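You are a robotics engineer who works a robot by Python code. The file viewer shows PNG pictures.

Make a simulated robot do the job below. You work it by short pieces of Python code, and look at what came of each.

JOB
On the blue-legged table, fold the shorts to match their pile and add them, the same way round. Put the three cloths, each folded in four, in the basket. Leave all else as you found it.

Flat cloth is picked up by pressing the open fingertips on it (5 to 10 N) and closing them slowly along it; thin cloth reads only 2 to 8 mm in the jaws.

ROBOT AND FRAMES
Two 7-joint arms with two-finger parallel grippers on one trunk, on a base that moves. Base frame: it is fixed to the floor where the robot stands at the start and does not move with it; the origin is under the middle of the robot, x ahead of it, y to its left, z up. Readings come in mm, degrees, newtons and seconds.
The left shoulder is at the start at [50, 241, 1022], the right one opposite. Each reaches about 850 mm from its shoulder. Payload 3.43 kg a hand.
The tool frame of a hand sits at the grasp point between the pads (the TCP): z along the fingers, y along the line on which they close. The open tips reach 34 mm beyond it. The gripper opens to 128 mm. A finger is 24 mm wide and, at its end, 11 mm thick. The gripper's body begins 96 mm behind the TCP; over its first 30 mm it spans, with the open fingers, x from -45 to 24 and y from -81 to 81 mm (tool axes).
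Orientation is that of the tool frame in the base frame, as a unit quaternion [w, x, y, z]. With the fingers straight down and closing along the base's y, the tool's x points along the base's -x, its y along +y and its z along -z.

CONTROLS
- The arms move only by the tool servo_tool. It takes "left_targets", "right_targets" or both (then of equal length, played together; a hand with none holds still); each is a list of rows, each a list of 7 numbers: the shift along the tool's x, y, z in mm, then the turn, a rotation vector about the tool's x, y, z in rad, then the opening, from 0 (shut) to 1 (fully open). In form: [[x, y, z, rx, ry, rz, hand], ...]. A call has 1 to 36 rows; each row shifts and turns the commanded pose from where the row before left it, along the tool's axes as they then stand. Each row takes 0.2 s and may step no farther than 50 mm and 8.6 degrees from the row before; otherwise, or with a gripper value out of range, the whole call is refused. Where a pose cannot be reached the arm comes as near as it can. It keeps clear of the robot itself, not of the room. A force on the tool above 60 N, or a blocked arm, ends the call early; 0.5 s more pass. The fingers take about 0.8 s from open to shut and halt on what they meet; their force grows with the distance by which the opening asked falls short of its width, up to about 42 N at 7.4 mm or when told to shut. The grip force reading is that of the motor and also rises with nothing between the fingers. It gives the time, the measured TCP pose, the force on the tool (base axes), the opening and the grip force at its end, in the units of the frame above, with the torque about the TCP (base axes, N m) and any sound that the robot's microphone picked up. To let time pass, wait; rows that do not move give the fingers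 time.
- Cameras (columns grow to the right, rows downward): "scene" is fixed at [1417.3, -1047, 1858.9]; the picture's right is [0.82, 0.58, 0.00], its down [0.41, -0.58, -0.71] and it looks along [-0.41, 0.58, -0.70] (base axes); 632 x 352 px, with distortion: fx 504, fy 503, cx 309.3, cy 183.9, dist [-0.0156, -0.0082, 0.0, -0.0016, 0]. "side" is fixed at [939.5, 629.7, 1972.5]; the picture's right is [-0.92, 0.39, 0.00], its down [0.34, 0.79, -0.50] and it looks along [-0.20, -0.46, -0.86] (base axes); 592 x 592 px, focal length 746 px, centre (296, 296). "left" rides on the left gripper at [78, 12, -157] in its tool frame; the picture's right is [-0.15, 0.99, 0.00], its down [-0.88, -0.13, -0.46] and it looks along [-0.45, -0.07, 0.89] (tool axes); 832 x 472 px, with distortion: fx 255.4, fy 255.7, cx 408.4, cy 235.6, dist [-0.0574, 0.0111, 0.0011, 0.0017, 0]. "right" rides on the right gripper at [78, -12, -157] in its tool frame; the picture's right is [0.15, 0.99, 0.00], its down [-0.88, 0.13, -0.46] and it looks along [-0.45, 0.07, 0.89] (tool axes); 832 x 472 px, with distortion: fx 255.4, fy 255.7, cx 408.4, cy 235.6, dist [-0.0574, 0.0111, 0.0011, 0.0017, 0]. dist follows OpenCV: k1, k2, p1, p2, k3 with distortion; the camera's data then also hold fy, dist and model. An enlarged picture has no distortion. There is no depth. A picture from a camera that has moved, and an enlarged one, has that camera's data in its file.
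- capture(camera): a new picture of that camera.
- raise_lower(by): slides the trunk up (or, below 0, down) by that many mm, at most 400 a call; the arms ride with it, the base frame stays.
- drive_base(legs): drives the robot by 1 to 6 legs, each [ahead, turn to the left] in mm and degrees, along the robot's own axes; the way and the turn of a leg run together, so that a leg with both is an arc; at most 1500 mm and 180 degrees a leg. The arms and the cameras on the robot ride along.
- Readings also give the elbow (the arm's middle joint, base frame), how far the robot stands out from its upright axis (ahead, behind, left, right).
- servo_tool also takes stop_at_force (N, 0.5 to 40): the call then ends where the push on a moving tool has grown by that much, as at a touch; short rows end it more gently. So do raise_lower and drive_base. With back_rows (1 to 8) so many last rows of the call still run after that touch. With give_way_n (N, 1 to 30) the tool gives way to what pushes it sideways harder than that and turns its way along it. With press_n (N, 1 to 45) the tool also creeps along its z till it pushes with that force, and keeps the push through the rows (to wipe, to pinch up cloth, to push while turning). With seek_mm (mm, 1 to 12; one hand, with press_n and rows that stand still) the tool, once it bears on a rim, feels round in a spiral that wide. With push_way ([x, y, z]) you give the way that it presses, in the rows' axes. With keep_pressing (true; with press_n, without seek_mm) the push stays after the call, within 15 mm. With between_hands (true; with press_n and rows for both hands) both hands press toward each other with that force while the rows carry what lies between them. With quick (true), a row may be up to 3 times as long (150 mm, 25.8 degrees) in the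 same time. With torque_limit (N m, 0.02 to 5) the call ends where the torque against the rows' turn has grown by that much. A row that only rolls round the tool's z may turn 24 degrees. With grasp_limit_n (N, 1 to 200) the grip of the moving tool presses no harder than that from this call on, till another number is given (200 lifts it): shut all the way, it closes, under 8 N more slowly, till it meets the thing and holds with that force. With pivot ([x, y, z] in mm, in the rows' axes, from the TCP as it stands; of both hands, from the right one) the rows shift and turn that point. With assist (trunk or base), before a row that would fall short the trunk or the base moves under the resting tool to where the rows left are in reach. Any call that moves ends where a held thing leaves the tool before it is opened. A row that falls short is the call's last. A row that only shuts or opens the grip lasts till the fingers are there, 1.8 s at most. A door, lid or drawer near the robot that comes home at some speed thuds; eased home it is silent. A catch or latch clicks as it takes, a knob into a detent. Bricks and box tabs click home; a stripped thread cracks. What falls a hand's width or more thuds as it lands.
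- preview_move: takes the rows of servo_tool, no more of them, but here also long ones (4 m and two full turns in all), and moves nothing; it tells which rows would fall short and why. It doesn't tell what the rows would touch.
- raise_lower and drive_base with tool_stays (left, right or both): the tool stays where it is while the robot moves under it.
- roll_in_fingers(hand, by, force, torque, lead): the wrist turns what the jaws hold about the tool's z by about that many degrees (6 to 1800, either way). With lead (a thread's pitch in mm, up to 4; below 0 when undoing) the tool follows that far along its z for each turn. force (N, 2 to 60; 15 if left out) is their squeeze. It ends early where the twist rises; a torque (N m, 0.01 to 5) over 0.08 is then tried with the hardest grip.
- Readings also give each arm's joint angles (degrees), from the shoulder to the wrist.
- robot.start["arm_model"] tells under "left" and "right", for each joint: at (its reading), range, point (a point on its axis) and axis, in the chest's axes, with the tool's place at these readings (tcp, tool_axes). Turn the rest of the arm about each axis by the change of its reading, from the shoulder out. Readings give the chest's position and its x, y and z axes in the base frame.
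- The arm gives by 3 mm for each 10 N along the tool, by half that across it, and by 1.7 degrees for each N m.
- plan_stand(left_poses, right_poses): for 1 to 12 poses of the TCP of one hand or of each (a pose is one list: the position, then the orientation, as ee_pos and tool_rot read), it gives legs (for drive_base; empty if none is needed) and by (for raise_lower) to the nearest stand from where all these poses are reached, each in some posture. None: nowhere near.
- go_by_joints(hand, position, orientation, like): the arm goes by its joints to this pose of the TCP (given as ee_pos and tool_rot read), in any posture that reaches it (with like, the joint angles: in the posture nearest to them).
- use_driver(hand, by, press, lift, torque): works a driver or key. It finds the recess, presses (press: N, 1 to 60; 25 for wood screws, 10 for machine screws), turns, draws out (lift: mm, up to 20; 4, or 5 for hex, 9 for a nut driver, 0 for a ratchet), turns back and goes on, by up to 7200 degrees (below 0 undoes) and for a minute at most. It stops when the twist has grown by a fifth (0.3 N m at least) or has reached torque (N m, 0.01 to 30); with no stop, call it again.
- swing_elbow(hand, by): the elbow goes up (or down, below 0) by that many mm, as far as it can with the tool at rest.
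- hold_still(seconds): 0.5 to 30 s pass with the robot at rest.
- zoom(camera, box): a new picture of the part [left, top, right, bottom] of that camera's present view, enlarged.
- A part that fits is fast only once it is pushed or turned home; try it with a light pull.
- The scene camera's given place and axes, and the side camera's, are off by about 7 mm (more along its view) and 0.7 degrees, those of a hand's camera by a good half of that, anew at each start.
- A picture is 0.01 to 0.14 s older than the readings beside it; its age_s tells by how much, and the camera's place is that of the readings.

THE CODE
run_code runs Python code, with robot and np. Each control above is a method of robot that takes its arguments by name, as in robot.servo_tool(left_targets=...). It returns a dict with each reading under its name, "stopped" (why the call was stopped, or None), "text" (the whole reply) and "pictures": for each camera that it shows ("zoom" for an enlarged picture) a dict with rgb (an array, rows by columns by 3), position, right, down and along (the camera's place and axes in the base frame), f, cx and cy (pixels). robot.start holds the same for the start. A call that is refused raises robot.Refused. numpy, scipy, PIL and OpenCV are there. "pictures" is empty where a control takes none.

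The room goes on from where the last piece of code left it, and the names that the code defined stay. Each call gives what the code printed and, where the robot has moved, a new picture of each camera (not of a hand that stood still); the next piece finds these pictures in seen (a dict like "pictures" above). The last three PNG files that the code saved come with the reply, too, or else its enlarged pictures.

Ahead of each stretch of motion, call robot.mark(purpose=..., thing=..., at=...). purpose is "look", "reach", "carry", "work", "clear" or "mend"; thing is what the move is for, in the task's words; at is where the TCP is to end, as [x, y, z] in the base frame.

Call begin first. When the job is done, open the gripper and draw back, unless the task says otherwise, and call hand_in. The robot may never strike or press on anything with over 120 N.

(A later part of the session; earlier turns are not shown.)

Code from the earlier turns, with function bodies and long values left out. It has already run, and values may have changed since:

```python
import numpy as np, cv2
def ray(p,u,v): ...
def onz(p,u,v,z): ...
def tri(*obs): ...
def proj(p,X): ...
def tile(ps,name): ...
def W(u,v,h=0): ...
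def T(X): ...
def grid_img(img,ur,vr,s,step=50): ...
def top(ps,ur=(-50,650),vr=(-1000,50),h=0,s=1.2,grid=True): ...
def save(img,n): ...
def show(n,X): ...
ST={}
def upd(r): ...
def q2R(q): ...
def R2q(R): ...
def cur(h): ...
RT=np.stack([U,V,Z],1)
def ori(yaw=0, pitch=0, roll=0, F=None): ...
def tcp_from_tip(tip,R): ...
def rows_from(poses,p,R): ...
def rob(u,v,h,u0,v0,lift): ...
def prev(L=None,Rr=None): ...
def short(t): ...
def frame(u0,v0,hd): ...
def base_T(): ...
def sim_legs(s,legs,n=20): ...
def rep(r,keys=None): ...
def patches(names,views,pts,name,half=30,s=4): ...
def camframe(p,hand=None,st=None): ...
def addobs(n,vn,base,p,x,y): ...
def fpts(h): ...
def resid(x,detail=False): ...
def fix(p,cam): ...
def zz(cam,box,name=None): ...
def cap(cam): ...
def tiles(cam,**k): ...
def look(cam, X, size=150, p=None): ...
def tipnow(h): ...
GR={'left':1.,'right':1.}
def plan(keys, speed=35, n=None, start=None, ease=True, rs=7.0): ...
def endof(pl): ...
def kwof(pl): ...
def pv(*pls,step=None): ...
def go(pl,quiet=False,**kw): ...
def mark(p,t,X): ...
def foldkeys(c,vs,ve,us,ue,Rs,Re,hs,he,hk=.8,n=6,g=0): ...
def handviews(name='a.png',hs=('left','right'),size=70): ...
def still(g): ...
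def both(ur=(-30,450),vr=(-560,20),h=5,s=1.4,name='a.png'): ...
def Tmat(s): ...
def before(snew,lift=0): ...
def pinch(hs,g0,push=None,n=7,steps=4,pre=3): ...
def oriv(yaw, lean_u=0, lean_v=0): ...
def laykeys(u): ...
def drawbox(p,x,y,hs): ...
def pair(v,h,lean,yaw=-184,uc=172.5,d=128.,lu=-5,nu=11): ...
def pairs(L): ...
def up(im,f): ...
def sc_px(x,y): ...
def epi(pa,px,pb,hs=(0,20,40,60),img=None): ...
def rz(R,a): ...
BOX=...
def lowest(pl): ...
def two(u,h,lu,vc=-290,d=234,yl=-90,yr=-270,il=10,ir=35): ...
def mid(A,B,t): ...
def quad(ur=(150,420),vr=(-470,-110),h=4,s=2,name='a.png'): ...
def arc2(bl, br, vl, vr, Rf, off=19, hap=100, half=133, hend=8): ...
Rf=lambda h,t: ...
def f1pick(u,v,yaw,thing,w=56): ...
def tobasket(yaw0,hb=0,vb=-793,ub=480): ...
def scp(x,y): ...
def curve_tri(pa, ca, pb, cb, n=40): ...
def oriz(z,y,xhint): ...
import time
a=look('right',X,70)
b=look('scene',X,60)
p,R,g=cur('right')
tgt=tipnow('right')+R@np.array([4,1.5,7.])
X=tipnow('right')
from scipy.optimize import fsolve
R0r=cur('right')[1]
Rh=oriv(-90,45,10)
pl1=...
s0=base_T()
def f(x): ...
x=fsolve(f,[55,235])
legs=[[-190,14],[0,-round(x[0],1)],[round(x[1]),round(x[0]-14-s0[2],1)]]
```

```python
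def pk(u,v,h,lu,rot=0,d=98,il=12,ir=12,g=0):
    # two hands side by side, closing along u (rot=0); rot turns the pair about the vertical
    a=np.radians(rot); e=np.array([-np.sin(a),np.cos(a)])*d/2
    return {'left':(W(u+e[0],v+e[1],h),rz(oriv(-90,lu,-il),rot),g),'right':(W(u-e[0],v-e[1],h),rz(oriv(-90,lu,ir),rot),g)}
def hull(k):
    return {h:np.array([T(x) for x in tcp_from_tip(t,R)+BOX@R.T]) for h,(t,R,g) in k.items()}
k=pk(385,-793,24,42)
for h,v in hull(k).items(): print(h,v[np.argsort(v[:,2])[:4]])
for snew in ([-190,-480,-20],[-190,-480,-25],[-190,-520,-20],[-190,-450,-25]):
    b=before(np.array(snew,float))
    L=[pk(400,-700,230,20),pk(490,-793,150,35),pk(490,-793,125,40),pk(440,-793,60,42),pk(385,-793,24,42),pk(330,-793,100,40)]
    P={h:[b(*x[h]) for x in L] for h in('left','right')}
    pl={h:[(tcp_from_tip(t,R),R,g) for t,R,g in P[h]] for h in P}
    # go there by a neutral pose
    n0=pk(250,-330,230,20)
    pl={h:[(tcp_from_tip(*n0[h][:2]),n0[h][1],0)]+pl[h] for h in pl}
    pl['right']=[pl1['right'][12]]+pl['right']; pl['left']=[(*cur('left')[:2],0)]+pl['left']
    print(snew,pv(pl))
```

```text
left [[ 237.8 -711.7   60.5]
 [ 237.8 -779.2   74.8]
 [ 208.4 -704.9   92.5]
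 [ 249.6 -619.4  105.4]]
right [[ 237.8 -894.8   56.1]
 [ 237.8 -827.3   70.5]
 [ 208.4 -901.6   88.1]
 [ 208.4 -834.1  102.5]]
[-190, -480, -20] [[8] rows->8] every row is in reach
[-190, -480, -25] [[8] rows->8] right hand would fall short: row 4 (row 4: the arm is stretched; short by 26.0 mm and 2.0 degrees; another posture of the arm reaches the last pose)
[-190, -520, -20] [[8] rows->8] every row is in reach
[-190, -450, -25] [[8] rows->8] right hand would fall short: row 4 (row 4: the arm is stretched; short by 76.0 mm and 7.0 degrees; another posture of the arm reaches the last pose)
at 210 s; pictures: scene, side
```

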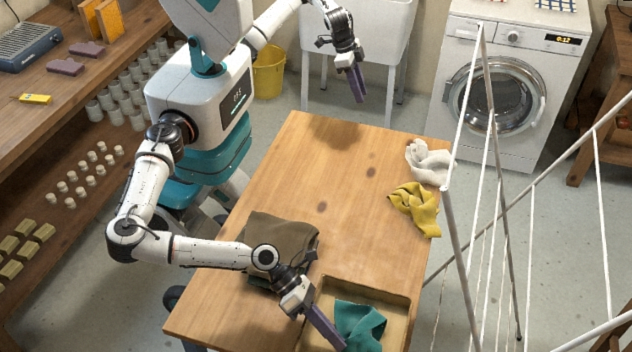

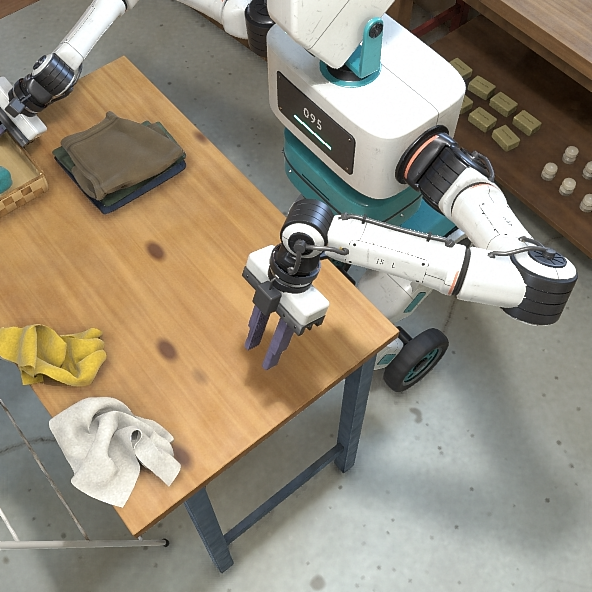

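```python
mark('mend','teal cloth',tcp_from_tip(W(287,-290,455),Rh))
r=go(pl1)
```

```text
t=215.1 stopped=None
 left: tipT=[269.6 -60.2 150. ] w=32.9 gf=0.1 F=[0.1, 0.0, -0.8] q=[137.1, 55.6, -114.2, 116.2, 102.6, -82.5, 57.0] el=[ -3.6 177.9 375.5]
 right: tipT=[ 287.7 -290.5  455.2] w=1.4 gf=42.4 F=[1.9, 1.2, -0.7] q=[137.9, 7.3, -72.0, 71.4, -90.6, 101.6, -18.0] el=[  60.3 -571.1  475.5]
  ["right joints allow a turn about the tool's z of: [190.0, -150.0]"]
at 215 s; pictures: scene, right, side
```

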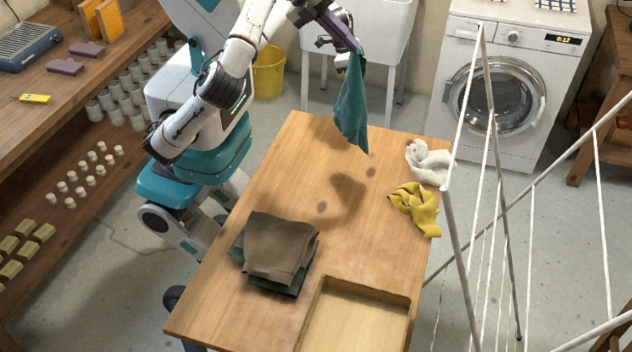

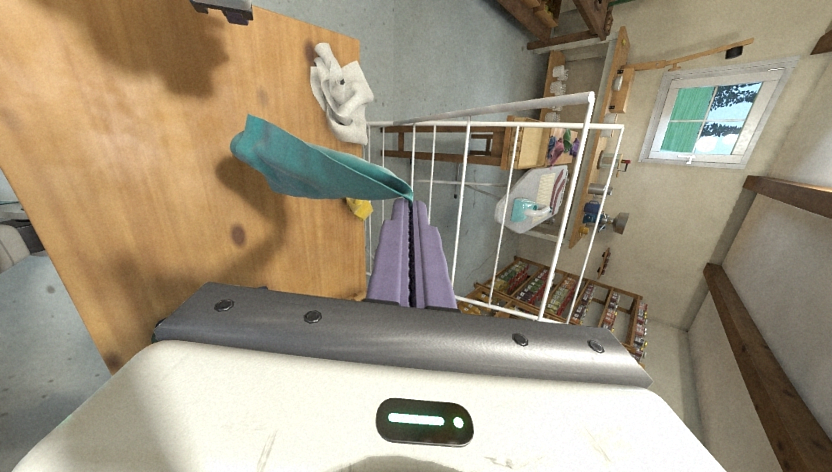

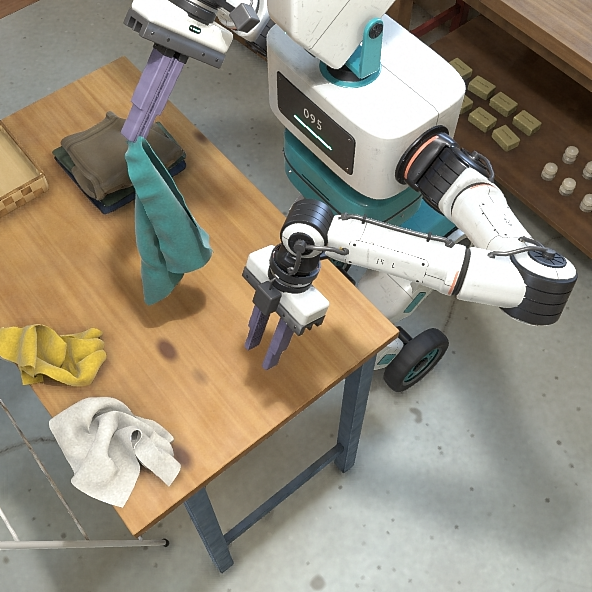

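```python
s0=base_T()
def LG(x): return [[-70,25],[-x[0],0],[0,-50],[x[1],0],[70,25-s0[2]]]
def f(x): 
    e=sim_legs(s0,LG(x))[-1]; return [e[0]+190,e[1]+495]
x=fsolve(f,[150,150]); legs=[[round(float(a),1) for a in l] for l in LG(x)]
path=sim_legs(s0,legs); print(legs,path[[20,40,60,80,100]]); print(ST['stands out'])
mark('carry','teal cloth',tcp_from_tip(W(290,-474,455),Rh))
r=rep(robot.drive_base(legs=legs)); print(base_T())
```

```text
[[-70.0, 25.0], [-179.4, 0.0], [0.0, -50.0], [184.0, 0.0], [70.0, 25.3]] [[-261.1 -326.2   24.7]
 [-424.1 -401.2   24.7]
 [-424.1 -401.2  -25.3]
 [-257.8 -479.8  -25.3]
 [-190.  -495.     0. ]]
[490.0, 280.0, 560.0, 330.0]
t=222.9 stopped=None
 left: tipT=[ 274.1 -241.8  150.4] w=32.9 gf=0.1 F=[-0.3, -0.3, -1.4] q=[136.9, 55.7, -113.9, 116.2, 102.6, -82.7, 57.0] el=[  0.6  -4.9 374.5]
 right: tipT=[ 293.  -472.1  455.5] w=1.4 gf=41.7 F=[-0.3, 2.6, 0.2] q=[137.9, 7.3, -71.9, 71.2, -90.5, 101.5, -18.4] el=[  65.8 -753.2  475.5]
[-187.6 -492.3   -0.3]
at 223 s; pictures: scene, right, left, side
```

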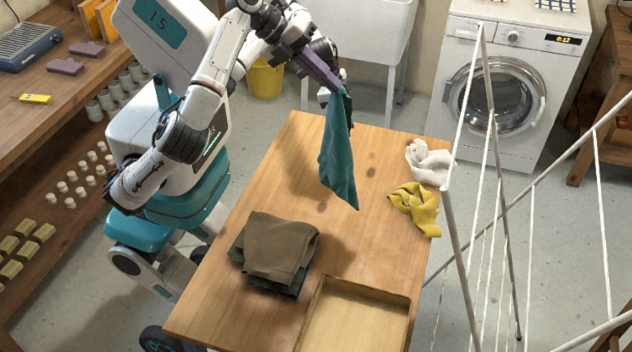

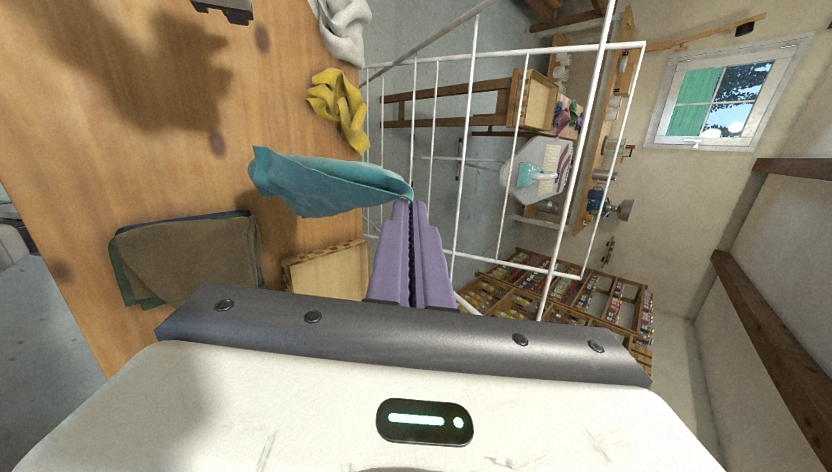

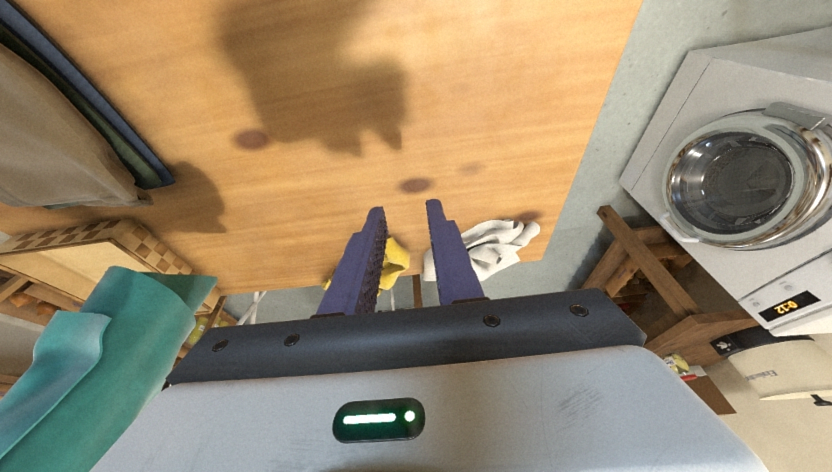

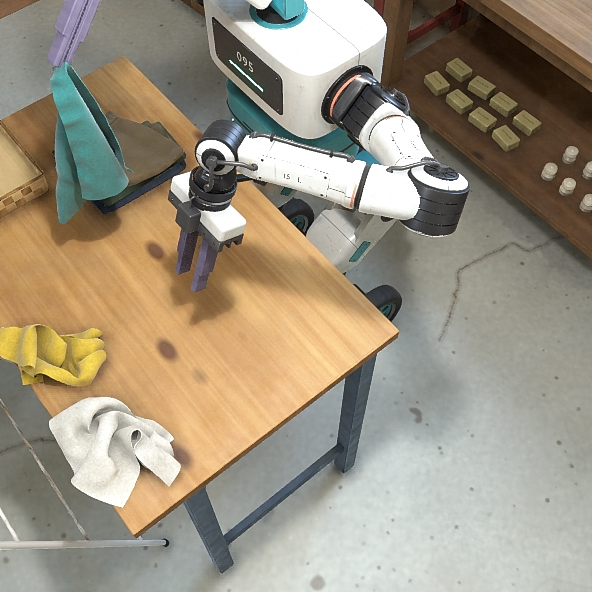

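```python
time.sleep(2.5)
X=W(280,-455,220)
HV={c:look(c,X,170 if c in('side','scene') else 150) for c in('side','scene','left','right')}
tile([HV['side']['rgb'],up(HV['scene']['rgb'],1.6)],'a.png')
tile([HV['left']['rgb'],HV['right']['rgb']],'b.png')
print({c:HV[c]['rgb'].shape for c in HV})
```

```text
{'side': (592, 592, 3), 'scene': (351, 632, 3), 'left': (474, 832, 3), 'right': (474, 832, 3)}
at 226 s; pictures: a.png, b.png
```

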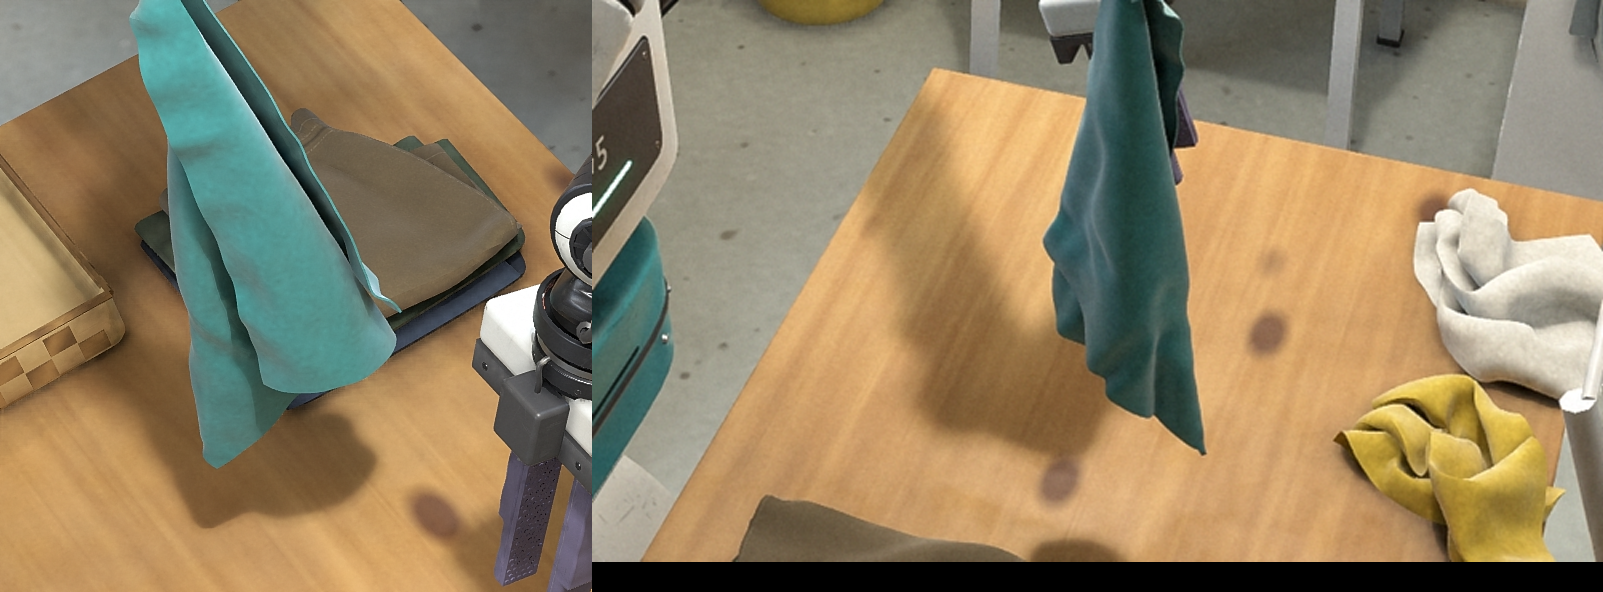

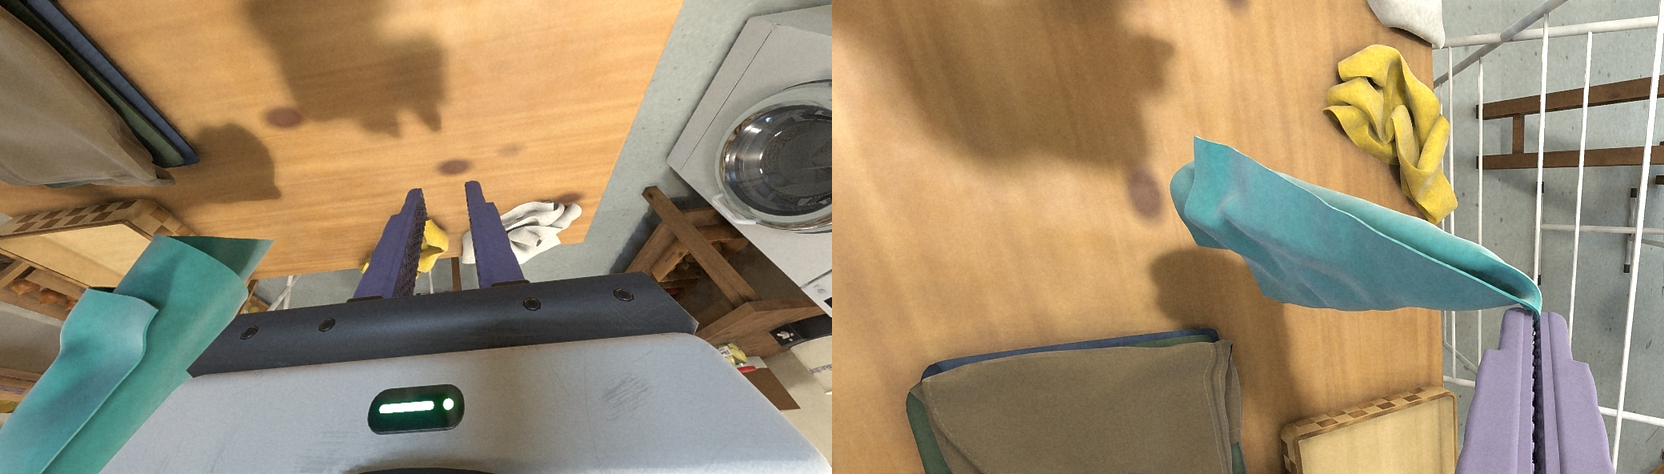

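```python
A,e=tri((HV['side'],400,311),(HV['left'],158,311),(HV['right'],364,136)); print(T(A),e,np.linalg.norm(A-tipnow('right')))
B,e=tri((HV['side'],265,389),(HV['left'],247,289)); print(T(B),e,np.linalg.norm(B-tipnow('right')))
C,e=tri((HV['side'],216,467),(HV['left'],273,240),(HV['scene'],(1205-592)/1.6,455/1.6)); print(T(C),e,np.linalg.norm(C-tipnow('right')))
HZ={c:look(c,A,70) for c in('side','scene','left','right')}
tile([HZ['side']['rgb'],HZ['right']['rgb']],'a.png'); tile([HZ['left']['rgb'],HZ['scene']['rgb']],'b.png')
print({c:proj(HZ[c],A) for c in HZ})
```

```text
[ 244.5 -391.7  239.2] [2.8, 0.1, 2.8] 235.76297405209527
[ 323.2 -435.2  183.2] [3.8, 3.8] 276.35907380509684
[ 356.  -466.1  101.9] [5.7, 5.8, 3.0] 359.14612519574507
{'side': array([301.7, 300.2]), 'scene': array([318.6, 177.8]), 'left': array([255.7, 238.8]), 'right': array([435.2, 248.2])}
at 230 s; pictures: a.png, b.png
```

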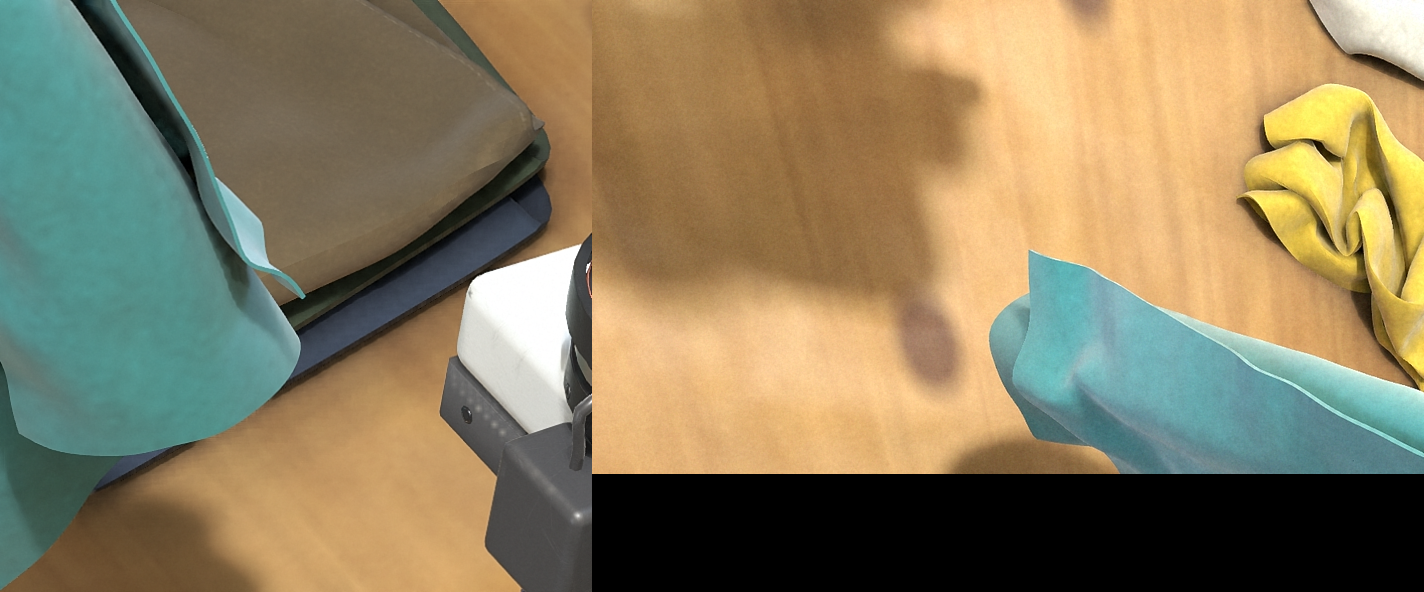

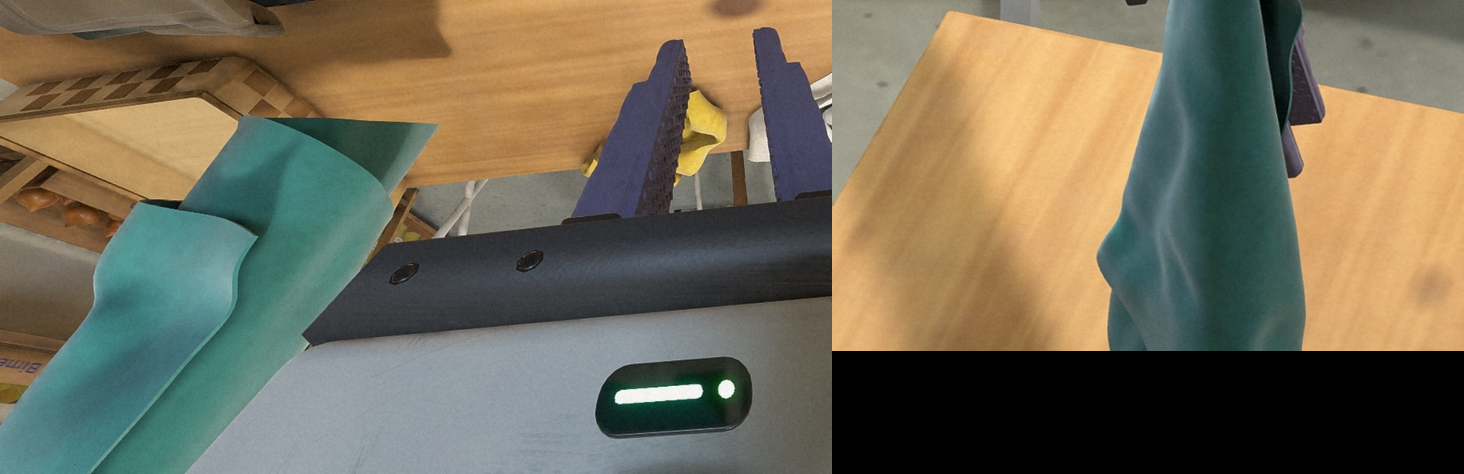

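```python
A,e=tri((HZ['side'],304,297),(HZ['left'],257,236),(HZ['right'],438,251)); print(T(A),e)
A,e=tri((HZ['left'],257,236),(HZ['right'],438,251)); print(T(A),e)
print('edge1 side-left'); curve_tri(HZ['side'],[(277,273),(255,266),(228,218),(210,165),(165,85)],HZ['left'],[(257,236),(238,268),(236,305),(205,345),(160,405),(95,470)])
print('edge1 right-left'); curve_tri(HZ['right'],[(470,261),(495,267),(530,286),(565,305),(630,345)],HZ['left'],[(257,236),(238,268),(236,305),(205,345),(160,405),(95,470)])
print('edge2 right-left'); curve_tri(HZ['right'],[(437,290),(437,320),(428,350),(422,372)],HZ['left'],[(257,236),(225,220),(178,210),(135,203)])
print('roll bottom side-left'); curve_tri(HZ['side'],[(300,345),(285,385),(240,418),(170,445),(90,455),(20,433)],HZ['left'],[(240,118),(300,133),(350,158),(383,183),(393,207),(375,250)])
```

```text
[ 244.4 -392.2  238.8] [1.1, 0.7, 0.9]
[ 245.2 -392.5  238.1] [0.3, 0.3]
edge1 side-left
(277, 273) [ 249.8 -390.   256.4] [0.0, 0.0]
(255, 266) [ 253.5 -394.5  258. ] [0.0, 0.0]
(228, 218) [ 255.4 -398.7  275.1] [0.0, 0.0]
(210, 165) [ 254.5 -402.9  291.8] [0.0, 0.0]
(165, 85) [ 257.6 -419.8  297.6] [8.4, 8.4]
edge1 right-left
(470, 261) [ 250.9 -395.5  250.7] [0.0, 0.0]
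(495, 267) [ 255.2 -397.3  259.9] [0.0, 0.0]
(530, 286) [ 258.4 -403.3  279.3] [0.0, 0.0]
(565, 305) [ 261.1 -409.8  293.3] [2.0, 2.0]
(630, 345) [ 275.3 -423.2  294.1] [6.5, 6.5]
edge2 right-left
(437, 290) [ 244.4 -404.2  233.1] [0.0, 0.0]
(437, 320) [ 243.6 -413.6  230. ] [0.0, 0.0]
(428, 350) [ 239.6 -423.4  228.2] [0.0, 0.0]
(422, 372) [ 236.7 -430.6  227.2] [0.0, 0.0]
roll bottom side-left
(300, 345) [ 239.6 -414.2  194.3] [0.0, 0.0]
(285, 385) [ 251.1 -403.9  195.8] [0.0, 0.0]
(240, 418) [ 266.8 -403.1  194.6] [0.0, 0.0]
(170, 445) [ 285.8 -411.1  190.1] [0.0, 0.0]
(90, 455) [ 306.8 -415.8  198.4] [0.0, 0.0]
(20, 433) [ 319.6 -427.7  207. ] [0.1, 0.1]
at 230 s; pictures: none, as the robot has not moved
```

```python
A_=np.array([245,-392.5,238.5])
RgL=oriz((-0.0,-0.97,-0.22),(0.92,0.06,-0.33),(0,0,-1))
print(RT.T@RgL)
zT=RT.T@RgL[:,2]; xT=RT.T@RgL[:,0]
tg=A_+17*zT-5*xT; print(tg)
Rl0=cur('left')[1]
plA=plan({'left':[(W(*(tg-95*zT+[0,0,-25])),mid(Rl0,RgL,.7),0.18),(W(*(tg-45*zT)),RgL,0.165),(W(*tg),RgL,0.165)]},speed=28)
print(pv(plA),lowest(plA))
sp=plan({'left':[(W(250,-300,290),oriv(-90,5,-40),0),(W(178,-255,228),oriv(-90,0,-10),0)],'right':[(W(260,-480,360),oriv(-90,25,25),0),(W(178,-484,228),oriv(-90,0,35),0)]},start={'left':endof(plA)['left'],'right':(tipnow('right'),cur('right')[1],0)})
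print(pv(plA,sp))
```

```text
[[-0.3  0.9  0. ]
 [ 0.2  0.1 -1. ]
 [-0.9 -0.3 -0.2]]
[ 246.7 -410.1  239.3]
[[17] rows->17] every row is in reach {'left': 170}
[[17, 13] rows->30] every row is in reach
at 230 s; pictures: scene, side
```

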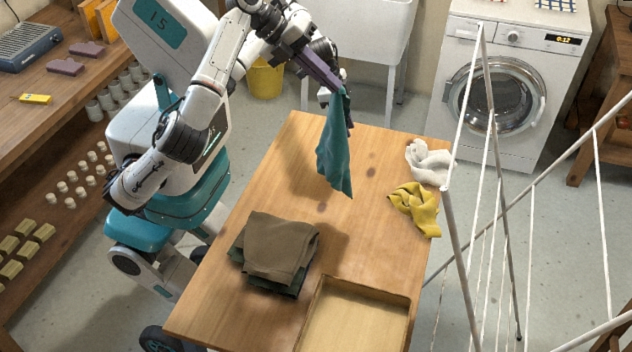

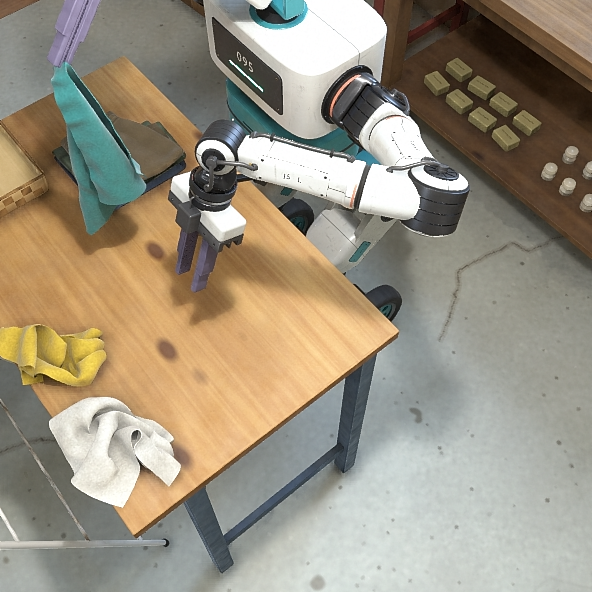

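```python
pre=tg-70*zT
plA=plan({'left':[(W(*(tg-125*zT+[5,0,-50])),mid(Rl0,RgL,.6),0.2),(W(*pre),RgL,0.18)]},speed=28)
mark('reach','teal cloth',tcp_from_tip(W(*tg),RgL))
r=go(plA)
ims=[]
for i in range(4):
    ims.append(look('left',W(*A_),70)['rgb'][:,150:680]); time.sleep(.3)
tile(ims[:3],'a.png')
```

```text
t=233.8 stopped=None
 left: tipT=[ 246.4 -341.8  254.1] w=23.8 gf=0.1 F=[0.0, 0.9, -2.9] q=[95.0, 72.4, -82.8, 99.2, 163.9, -66.7, -51.1] el=[-22.7  39.6 253.5]
 right: tipT=[ 293.4 -472.   455.5] w=1.4 gf=41.8 F=[-0.3, 2.4, 0.3] q=[138.0, 7.2, -71.9, 71.0, -90.5, 101.6, -18.5] el=[  65.1 -752.   475.5]
  ["left joints allow a turn about the tool's z of: [130.0, -220.0]"]
at 234 s; pictures: scene, left, side, a.png
```

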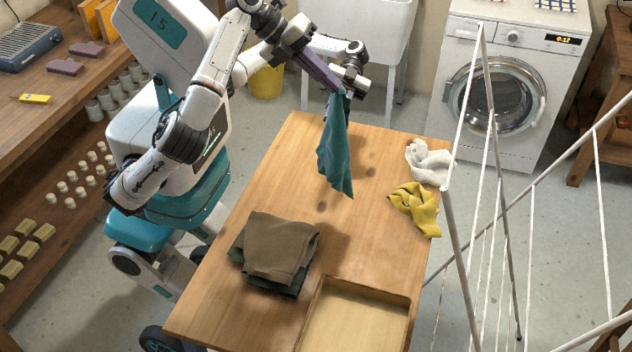

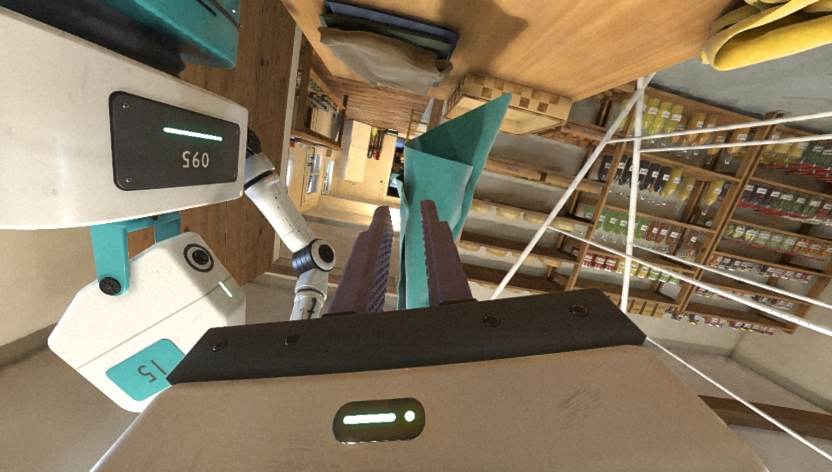

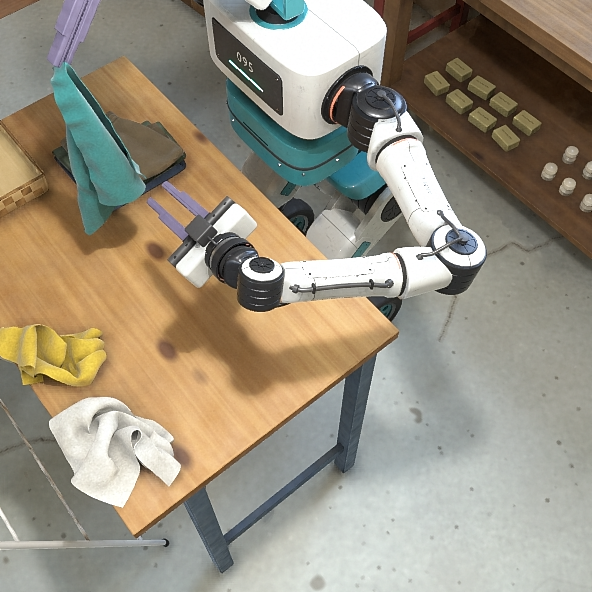

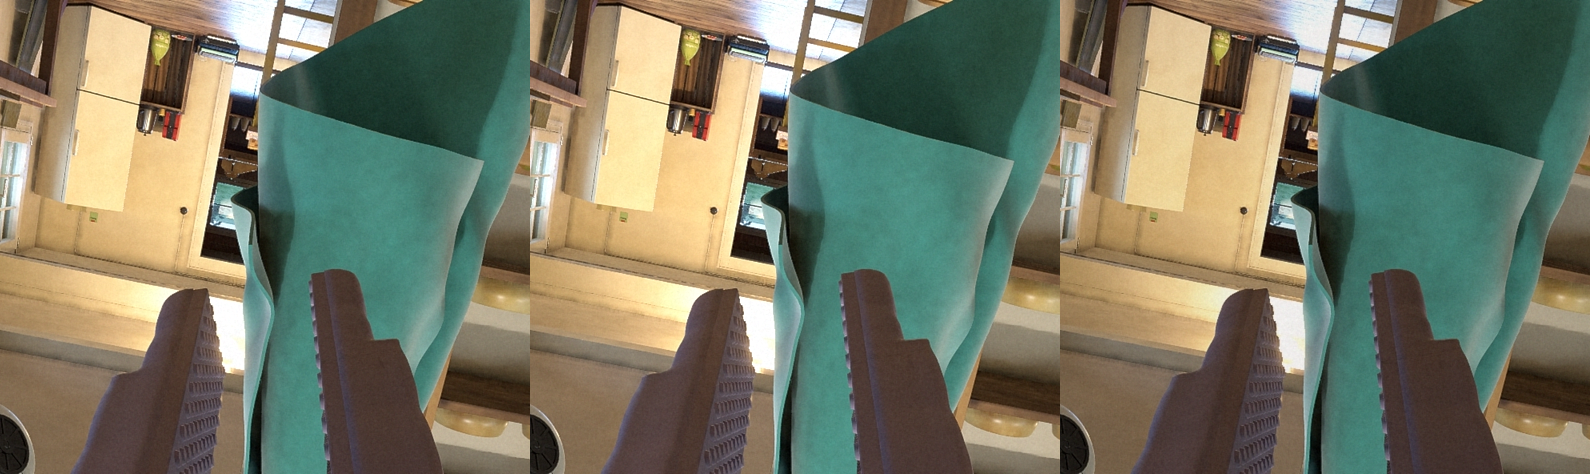

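```python
HZ={c:look(c,W(*A_),70 if c!='left' else 50) for c in('side','left','right')}
ims=[]
for c in HZ:
    im=HZ[c]['rgb'].copy(); q=proj(HZ[c],W(*A_)); cv2.circle(im,tuple(np.round(q).astype(int)),3,(255,0,0),1); ims.append(im); print(c,q)
tile([ims[0],ims[2]],'a.png'); save(ims[1],'b.png')
```

```text
side [299.1 301. ]
left [420.4 242.3]
right [436.2 247.4]
at 234 s; pictures: a.png, b.png
```

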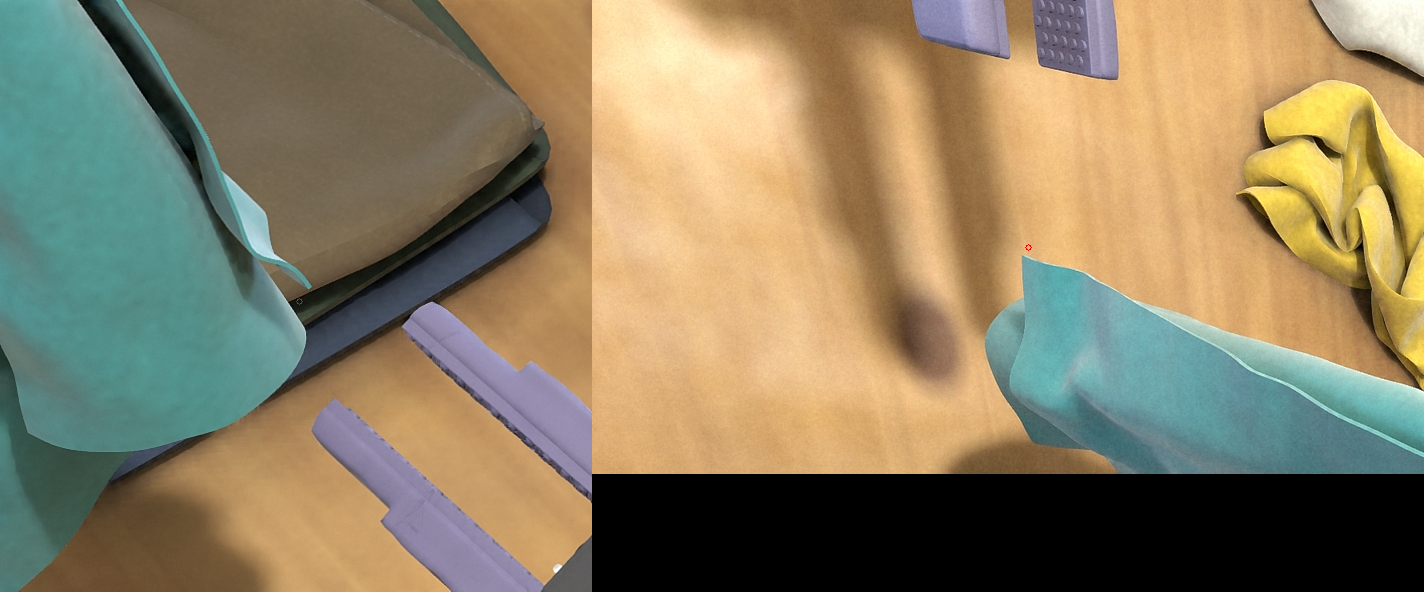

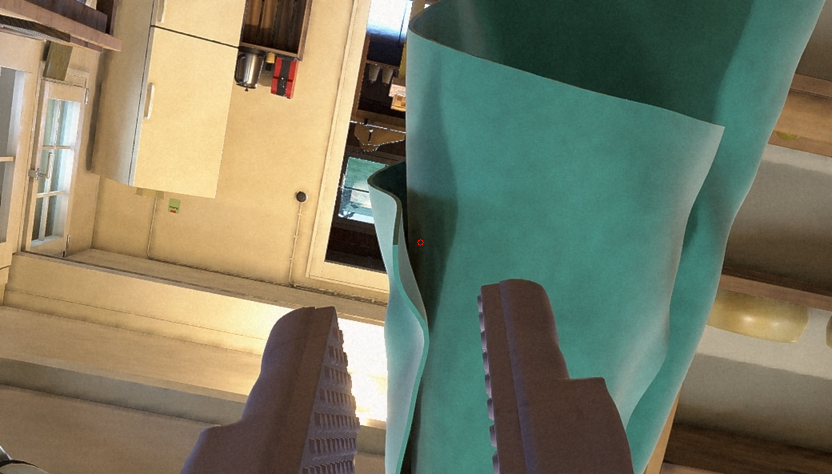

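```python
A,e=tri((HZ['side'],310,288),(HZ['left'],396,245),(HZ['right'],431,256)); print(T(A),e)
A,e=tri((HZ['left'],396,245),(HZ['right'],431,256)); print(T(A),e)
A_=T(A); yT=RT.T@RgL[:,1]
tg=A_+17*zT-5*xT-1.0*yT; print(tg,yT)
plA=plan({'left':[(W(*(tg-35*zT)),RgL,0.14),(W(*tg),RgL,0.14)]},speed=22)
mark('reach','teal cloth',tcp_from_tip(W(*tg),RgL))
r=go(plA)
tile([look('left',W(*tg),45)['rgb'],look('right',W(*tg),60)['rgb']],'a.png')
```

```text
[ 241.  -394.5  240. ] [1.2, 1.0, 1.8]
[ 241.2 -395.4  240.6] [1.2, 1.2]
[ 242.  -413.1  241.8] [ 0.9  0.1 -0.3]
t=235.3 stopped=None
 left: tipT=[ 242.7 -413.4  242.8] w=17.8 gf=0.1 F=[0.0, 0.7, -1.9] q=[78.2, 65.2, -64.8, 106.7, 152.6, -56.3, -42.0] el=[ 10.1  23.6 222.5]
 right: tipT=[ 293.3 -472.   455.4] w=1.4 gf=41.9 F=[0.0, 3.4, -0.4] q=[137.7, 7.5, -72.1, 71.9, -90.5, 101.3, -17.9] el=[  66.5 -754.4  477.5]
  ["left joints allow a turn about the tool's z of: [160.0, -220.0]"]
at 236 s; pictures: scene, left, side, a.png
```

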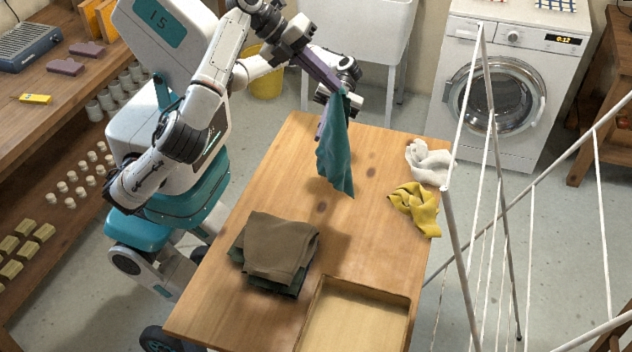

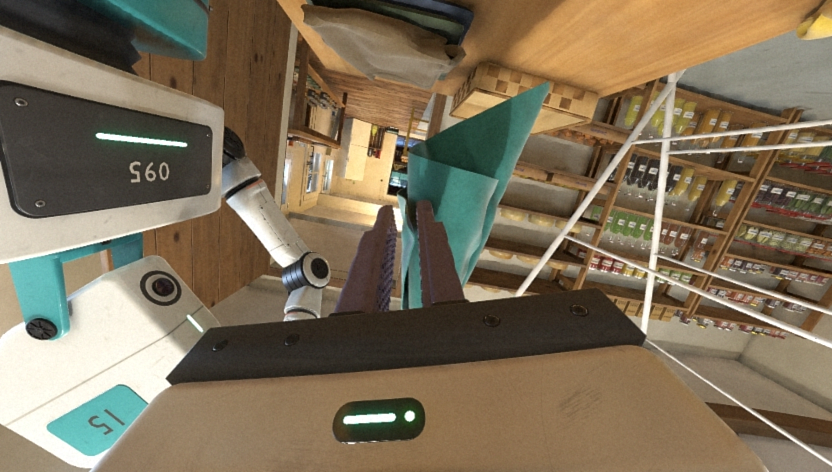

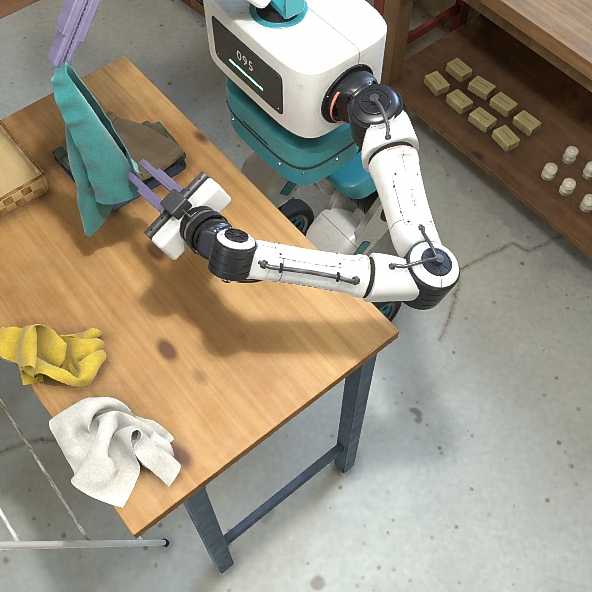

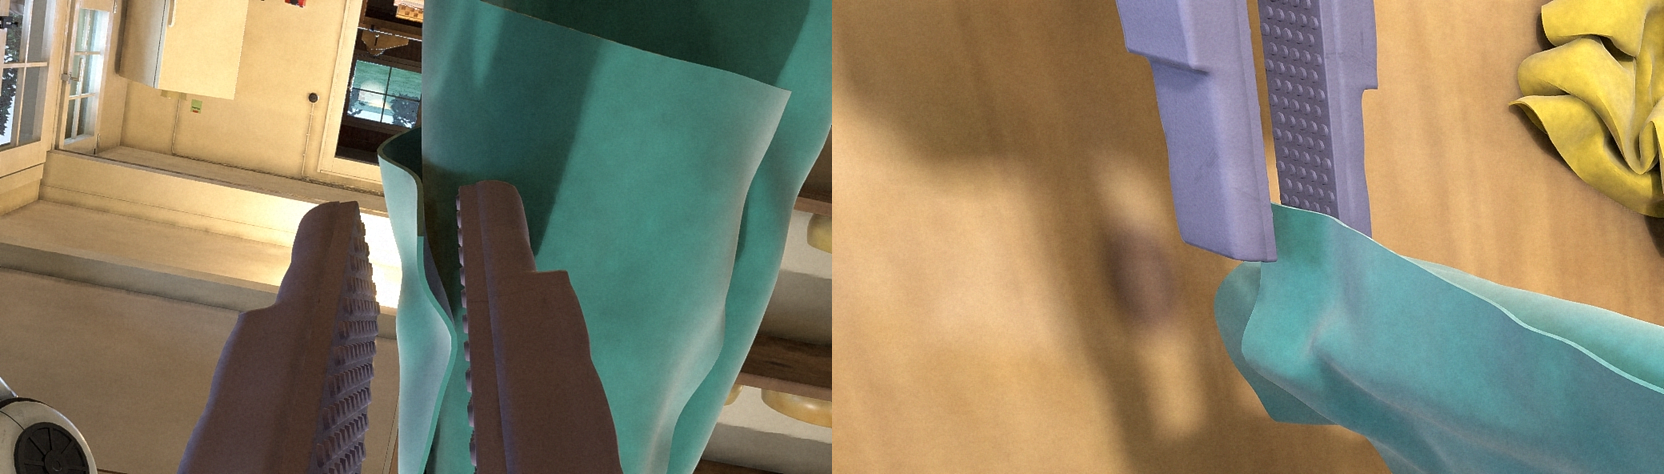

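```python
VC=-372
k=two(185,295,0,vc=VC,d=243,yl=-90,yr=-90,il=12,ir=30)
st={'left':(tipnow('left'),cur('left')[1],0),'right':(tipnow('right'),cur('right')[1],0)}
sp=plan({'left':[(W(232,-330,275),mid(st['left'][1],k['left'][1],.5),0),k['left']],'right':[(W(245,-480,385),mid(st['right'][1],k['right'][1],.5),0),k['right']]},start=st,speed=25,rs=6)
print([round(np.linalg.norm(a[0]+34*a[1][:,2]-b[0]-34*b[1][:,2])) for a,b in zip(sp['left'],sp['right'])])
t=pv(sp); print(t)
if 'every row' in t:
    mark('work','teal cloth',tcp_from_tip(*k['left'][:2]))
    r=rep(robot.servo_tool(left_targets=[still(0.08),still(0)])); GR['left']=0
    if ST['left_width']>0.8: r=go(sp)
```

```text
[222, 213, 203, 195, 189, 186, 186, 190, 195, 204, 214, 227, 238, 243]
[[14] rows->14] every row is in reach
t=237.2 stopped=None
 left: tipT=[ 242.7 -413.1  242.5] w=1.8 gf=42.3 F=[-0.1, 0.8, -1.7] q=[78.2, 65.2, -64.9, 106.8, 152.6, -56.3, -42.0] el=[ 10.1  23.6 222.5]
 right: tipT=[ 293.1 -471.8  455.6] w=1.4 gf=42.2 F=[0.0, 3.5, -0.4] q=[137.7, 7.5, -72.1, 71.9, -90.4, 101.3, -18.0] el=[  66.5 -754.4  477.5]
t=240.4 stopped=None
 left: tipT=[ 183.7 -251.   295.3] w=1.8 gf=42.9 F=[-0.6, -2.2, -0.7] q=[131.2, 51.9, -84.8, 91.9, 129.2, -115.1, -34.4] el=[ 19.5 -18.8 379.5]
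 right: tipT=[ 184.8 -493.6  294.9] w=1.4 gf=41.9 F=[1.7, 2.4, 1.7] q=[109.4, 27.2, -59.2, 94.6, -60.2, 96.4, -7.8] el=[ 126.  -859.7  346.5]
  ["left joints allow a turn about the tool's z of: [130.0, -230.0]", "right joints allow a turn about the tool's z of: [230.0, -170.0]"]
at 240 s; pictures: scene, right, left, side
```

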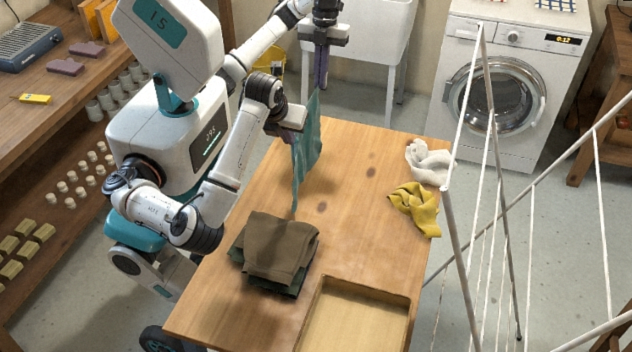

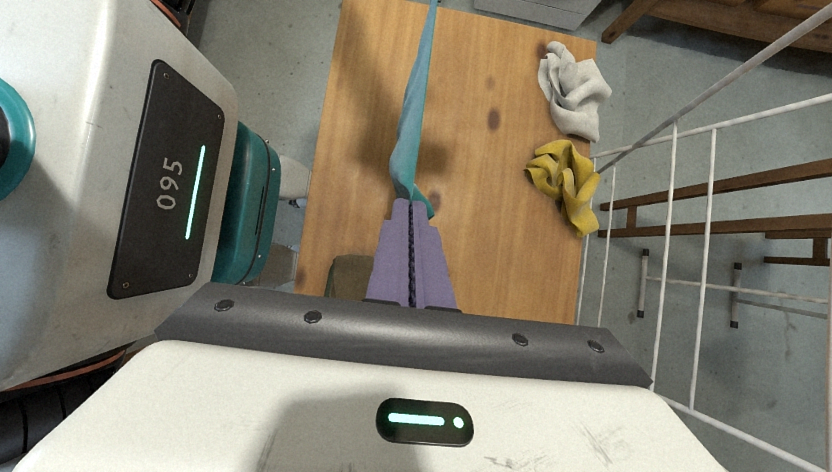

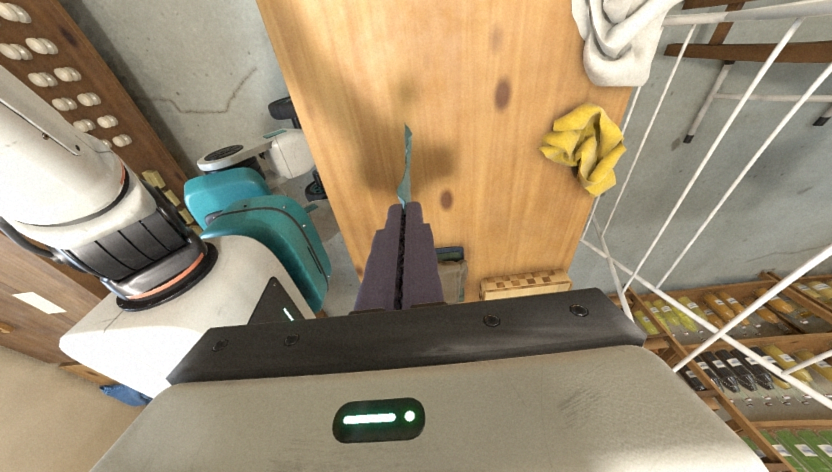

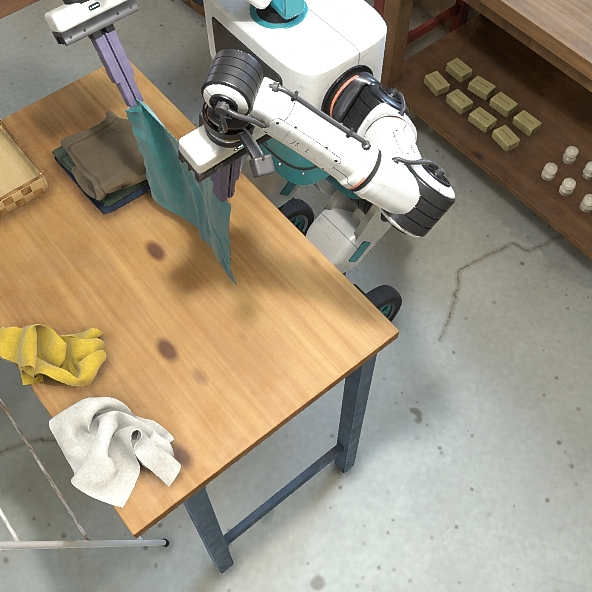

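```python
X=W(185,VC,160)
HV={c:look(c,X,170) for c in('side','scene')}
HV['left']=look('left',W(185,VC+130,40),110)
HV['right']=look('right',W(185,VC,250),110)
tile([HV['side']['rgb'],up(HV['scene']['rgb'],1.6)],'a.png')
tile([HV['left']['rgb'],HV['right']['rgb']],'b.png')
```

```text
at 243 s; pictures: a.png, b.png
```

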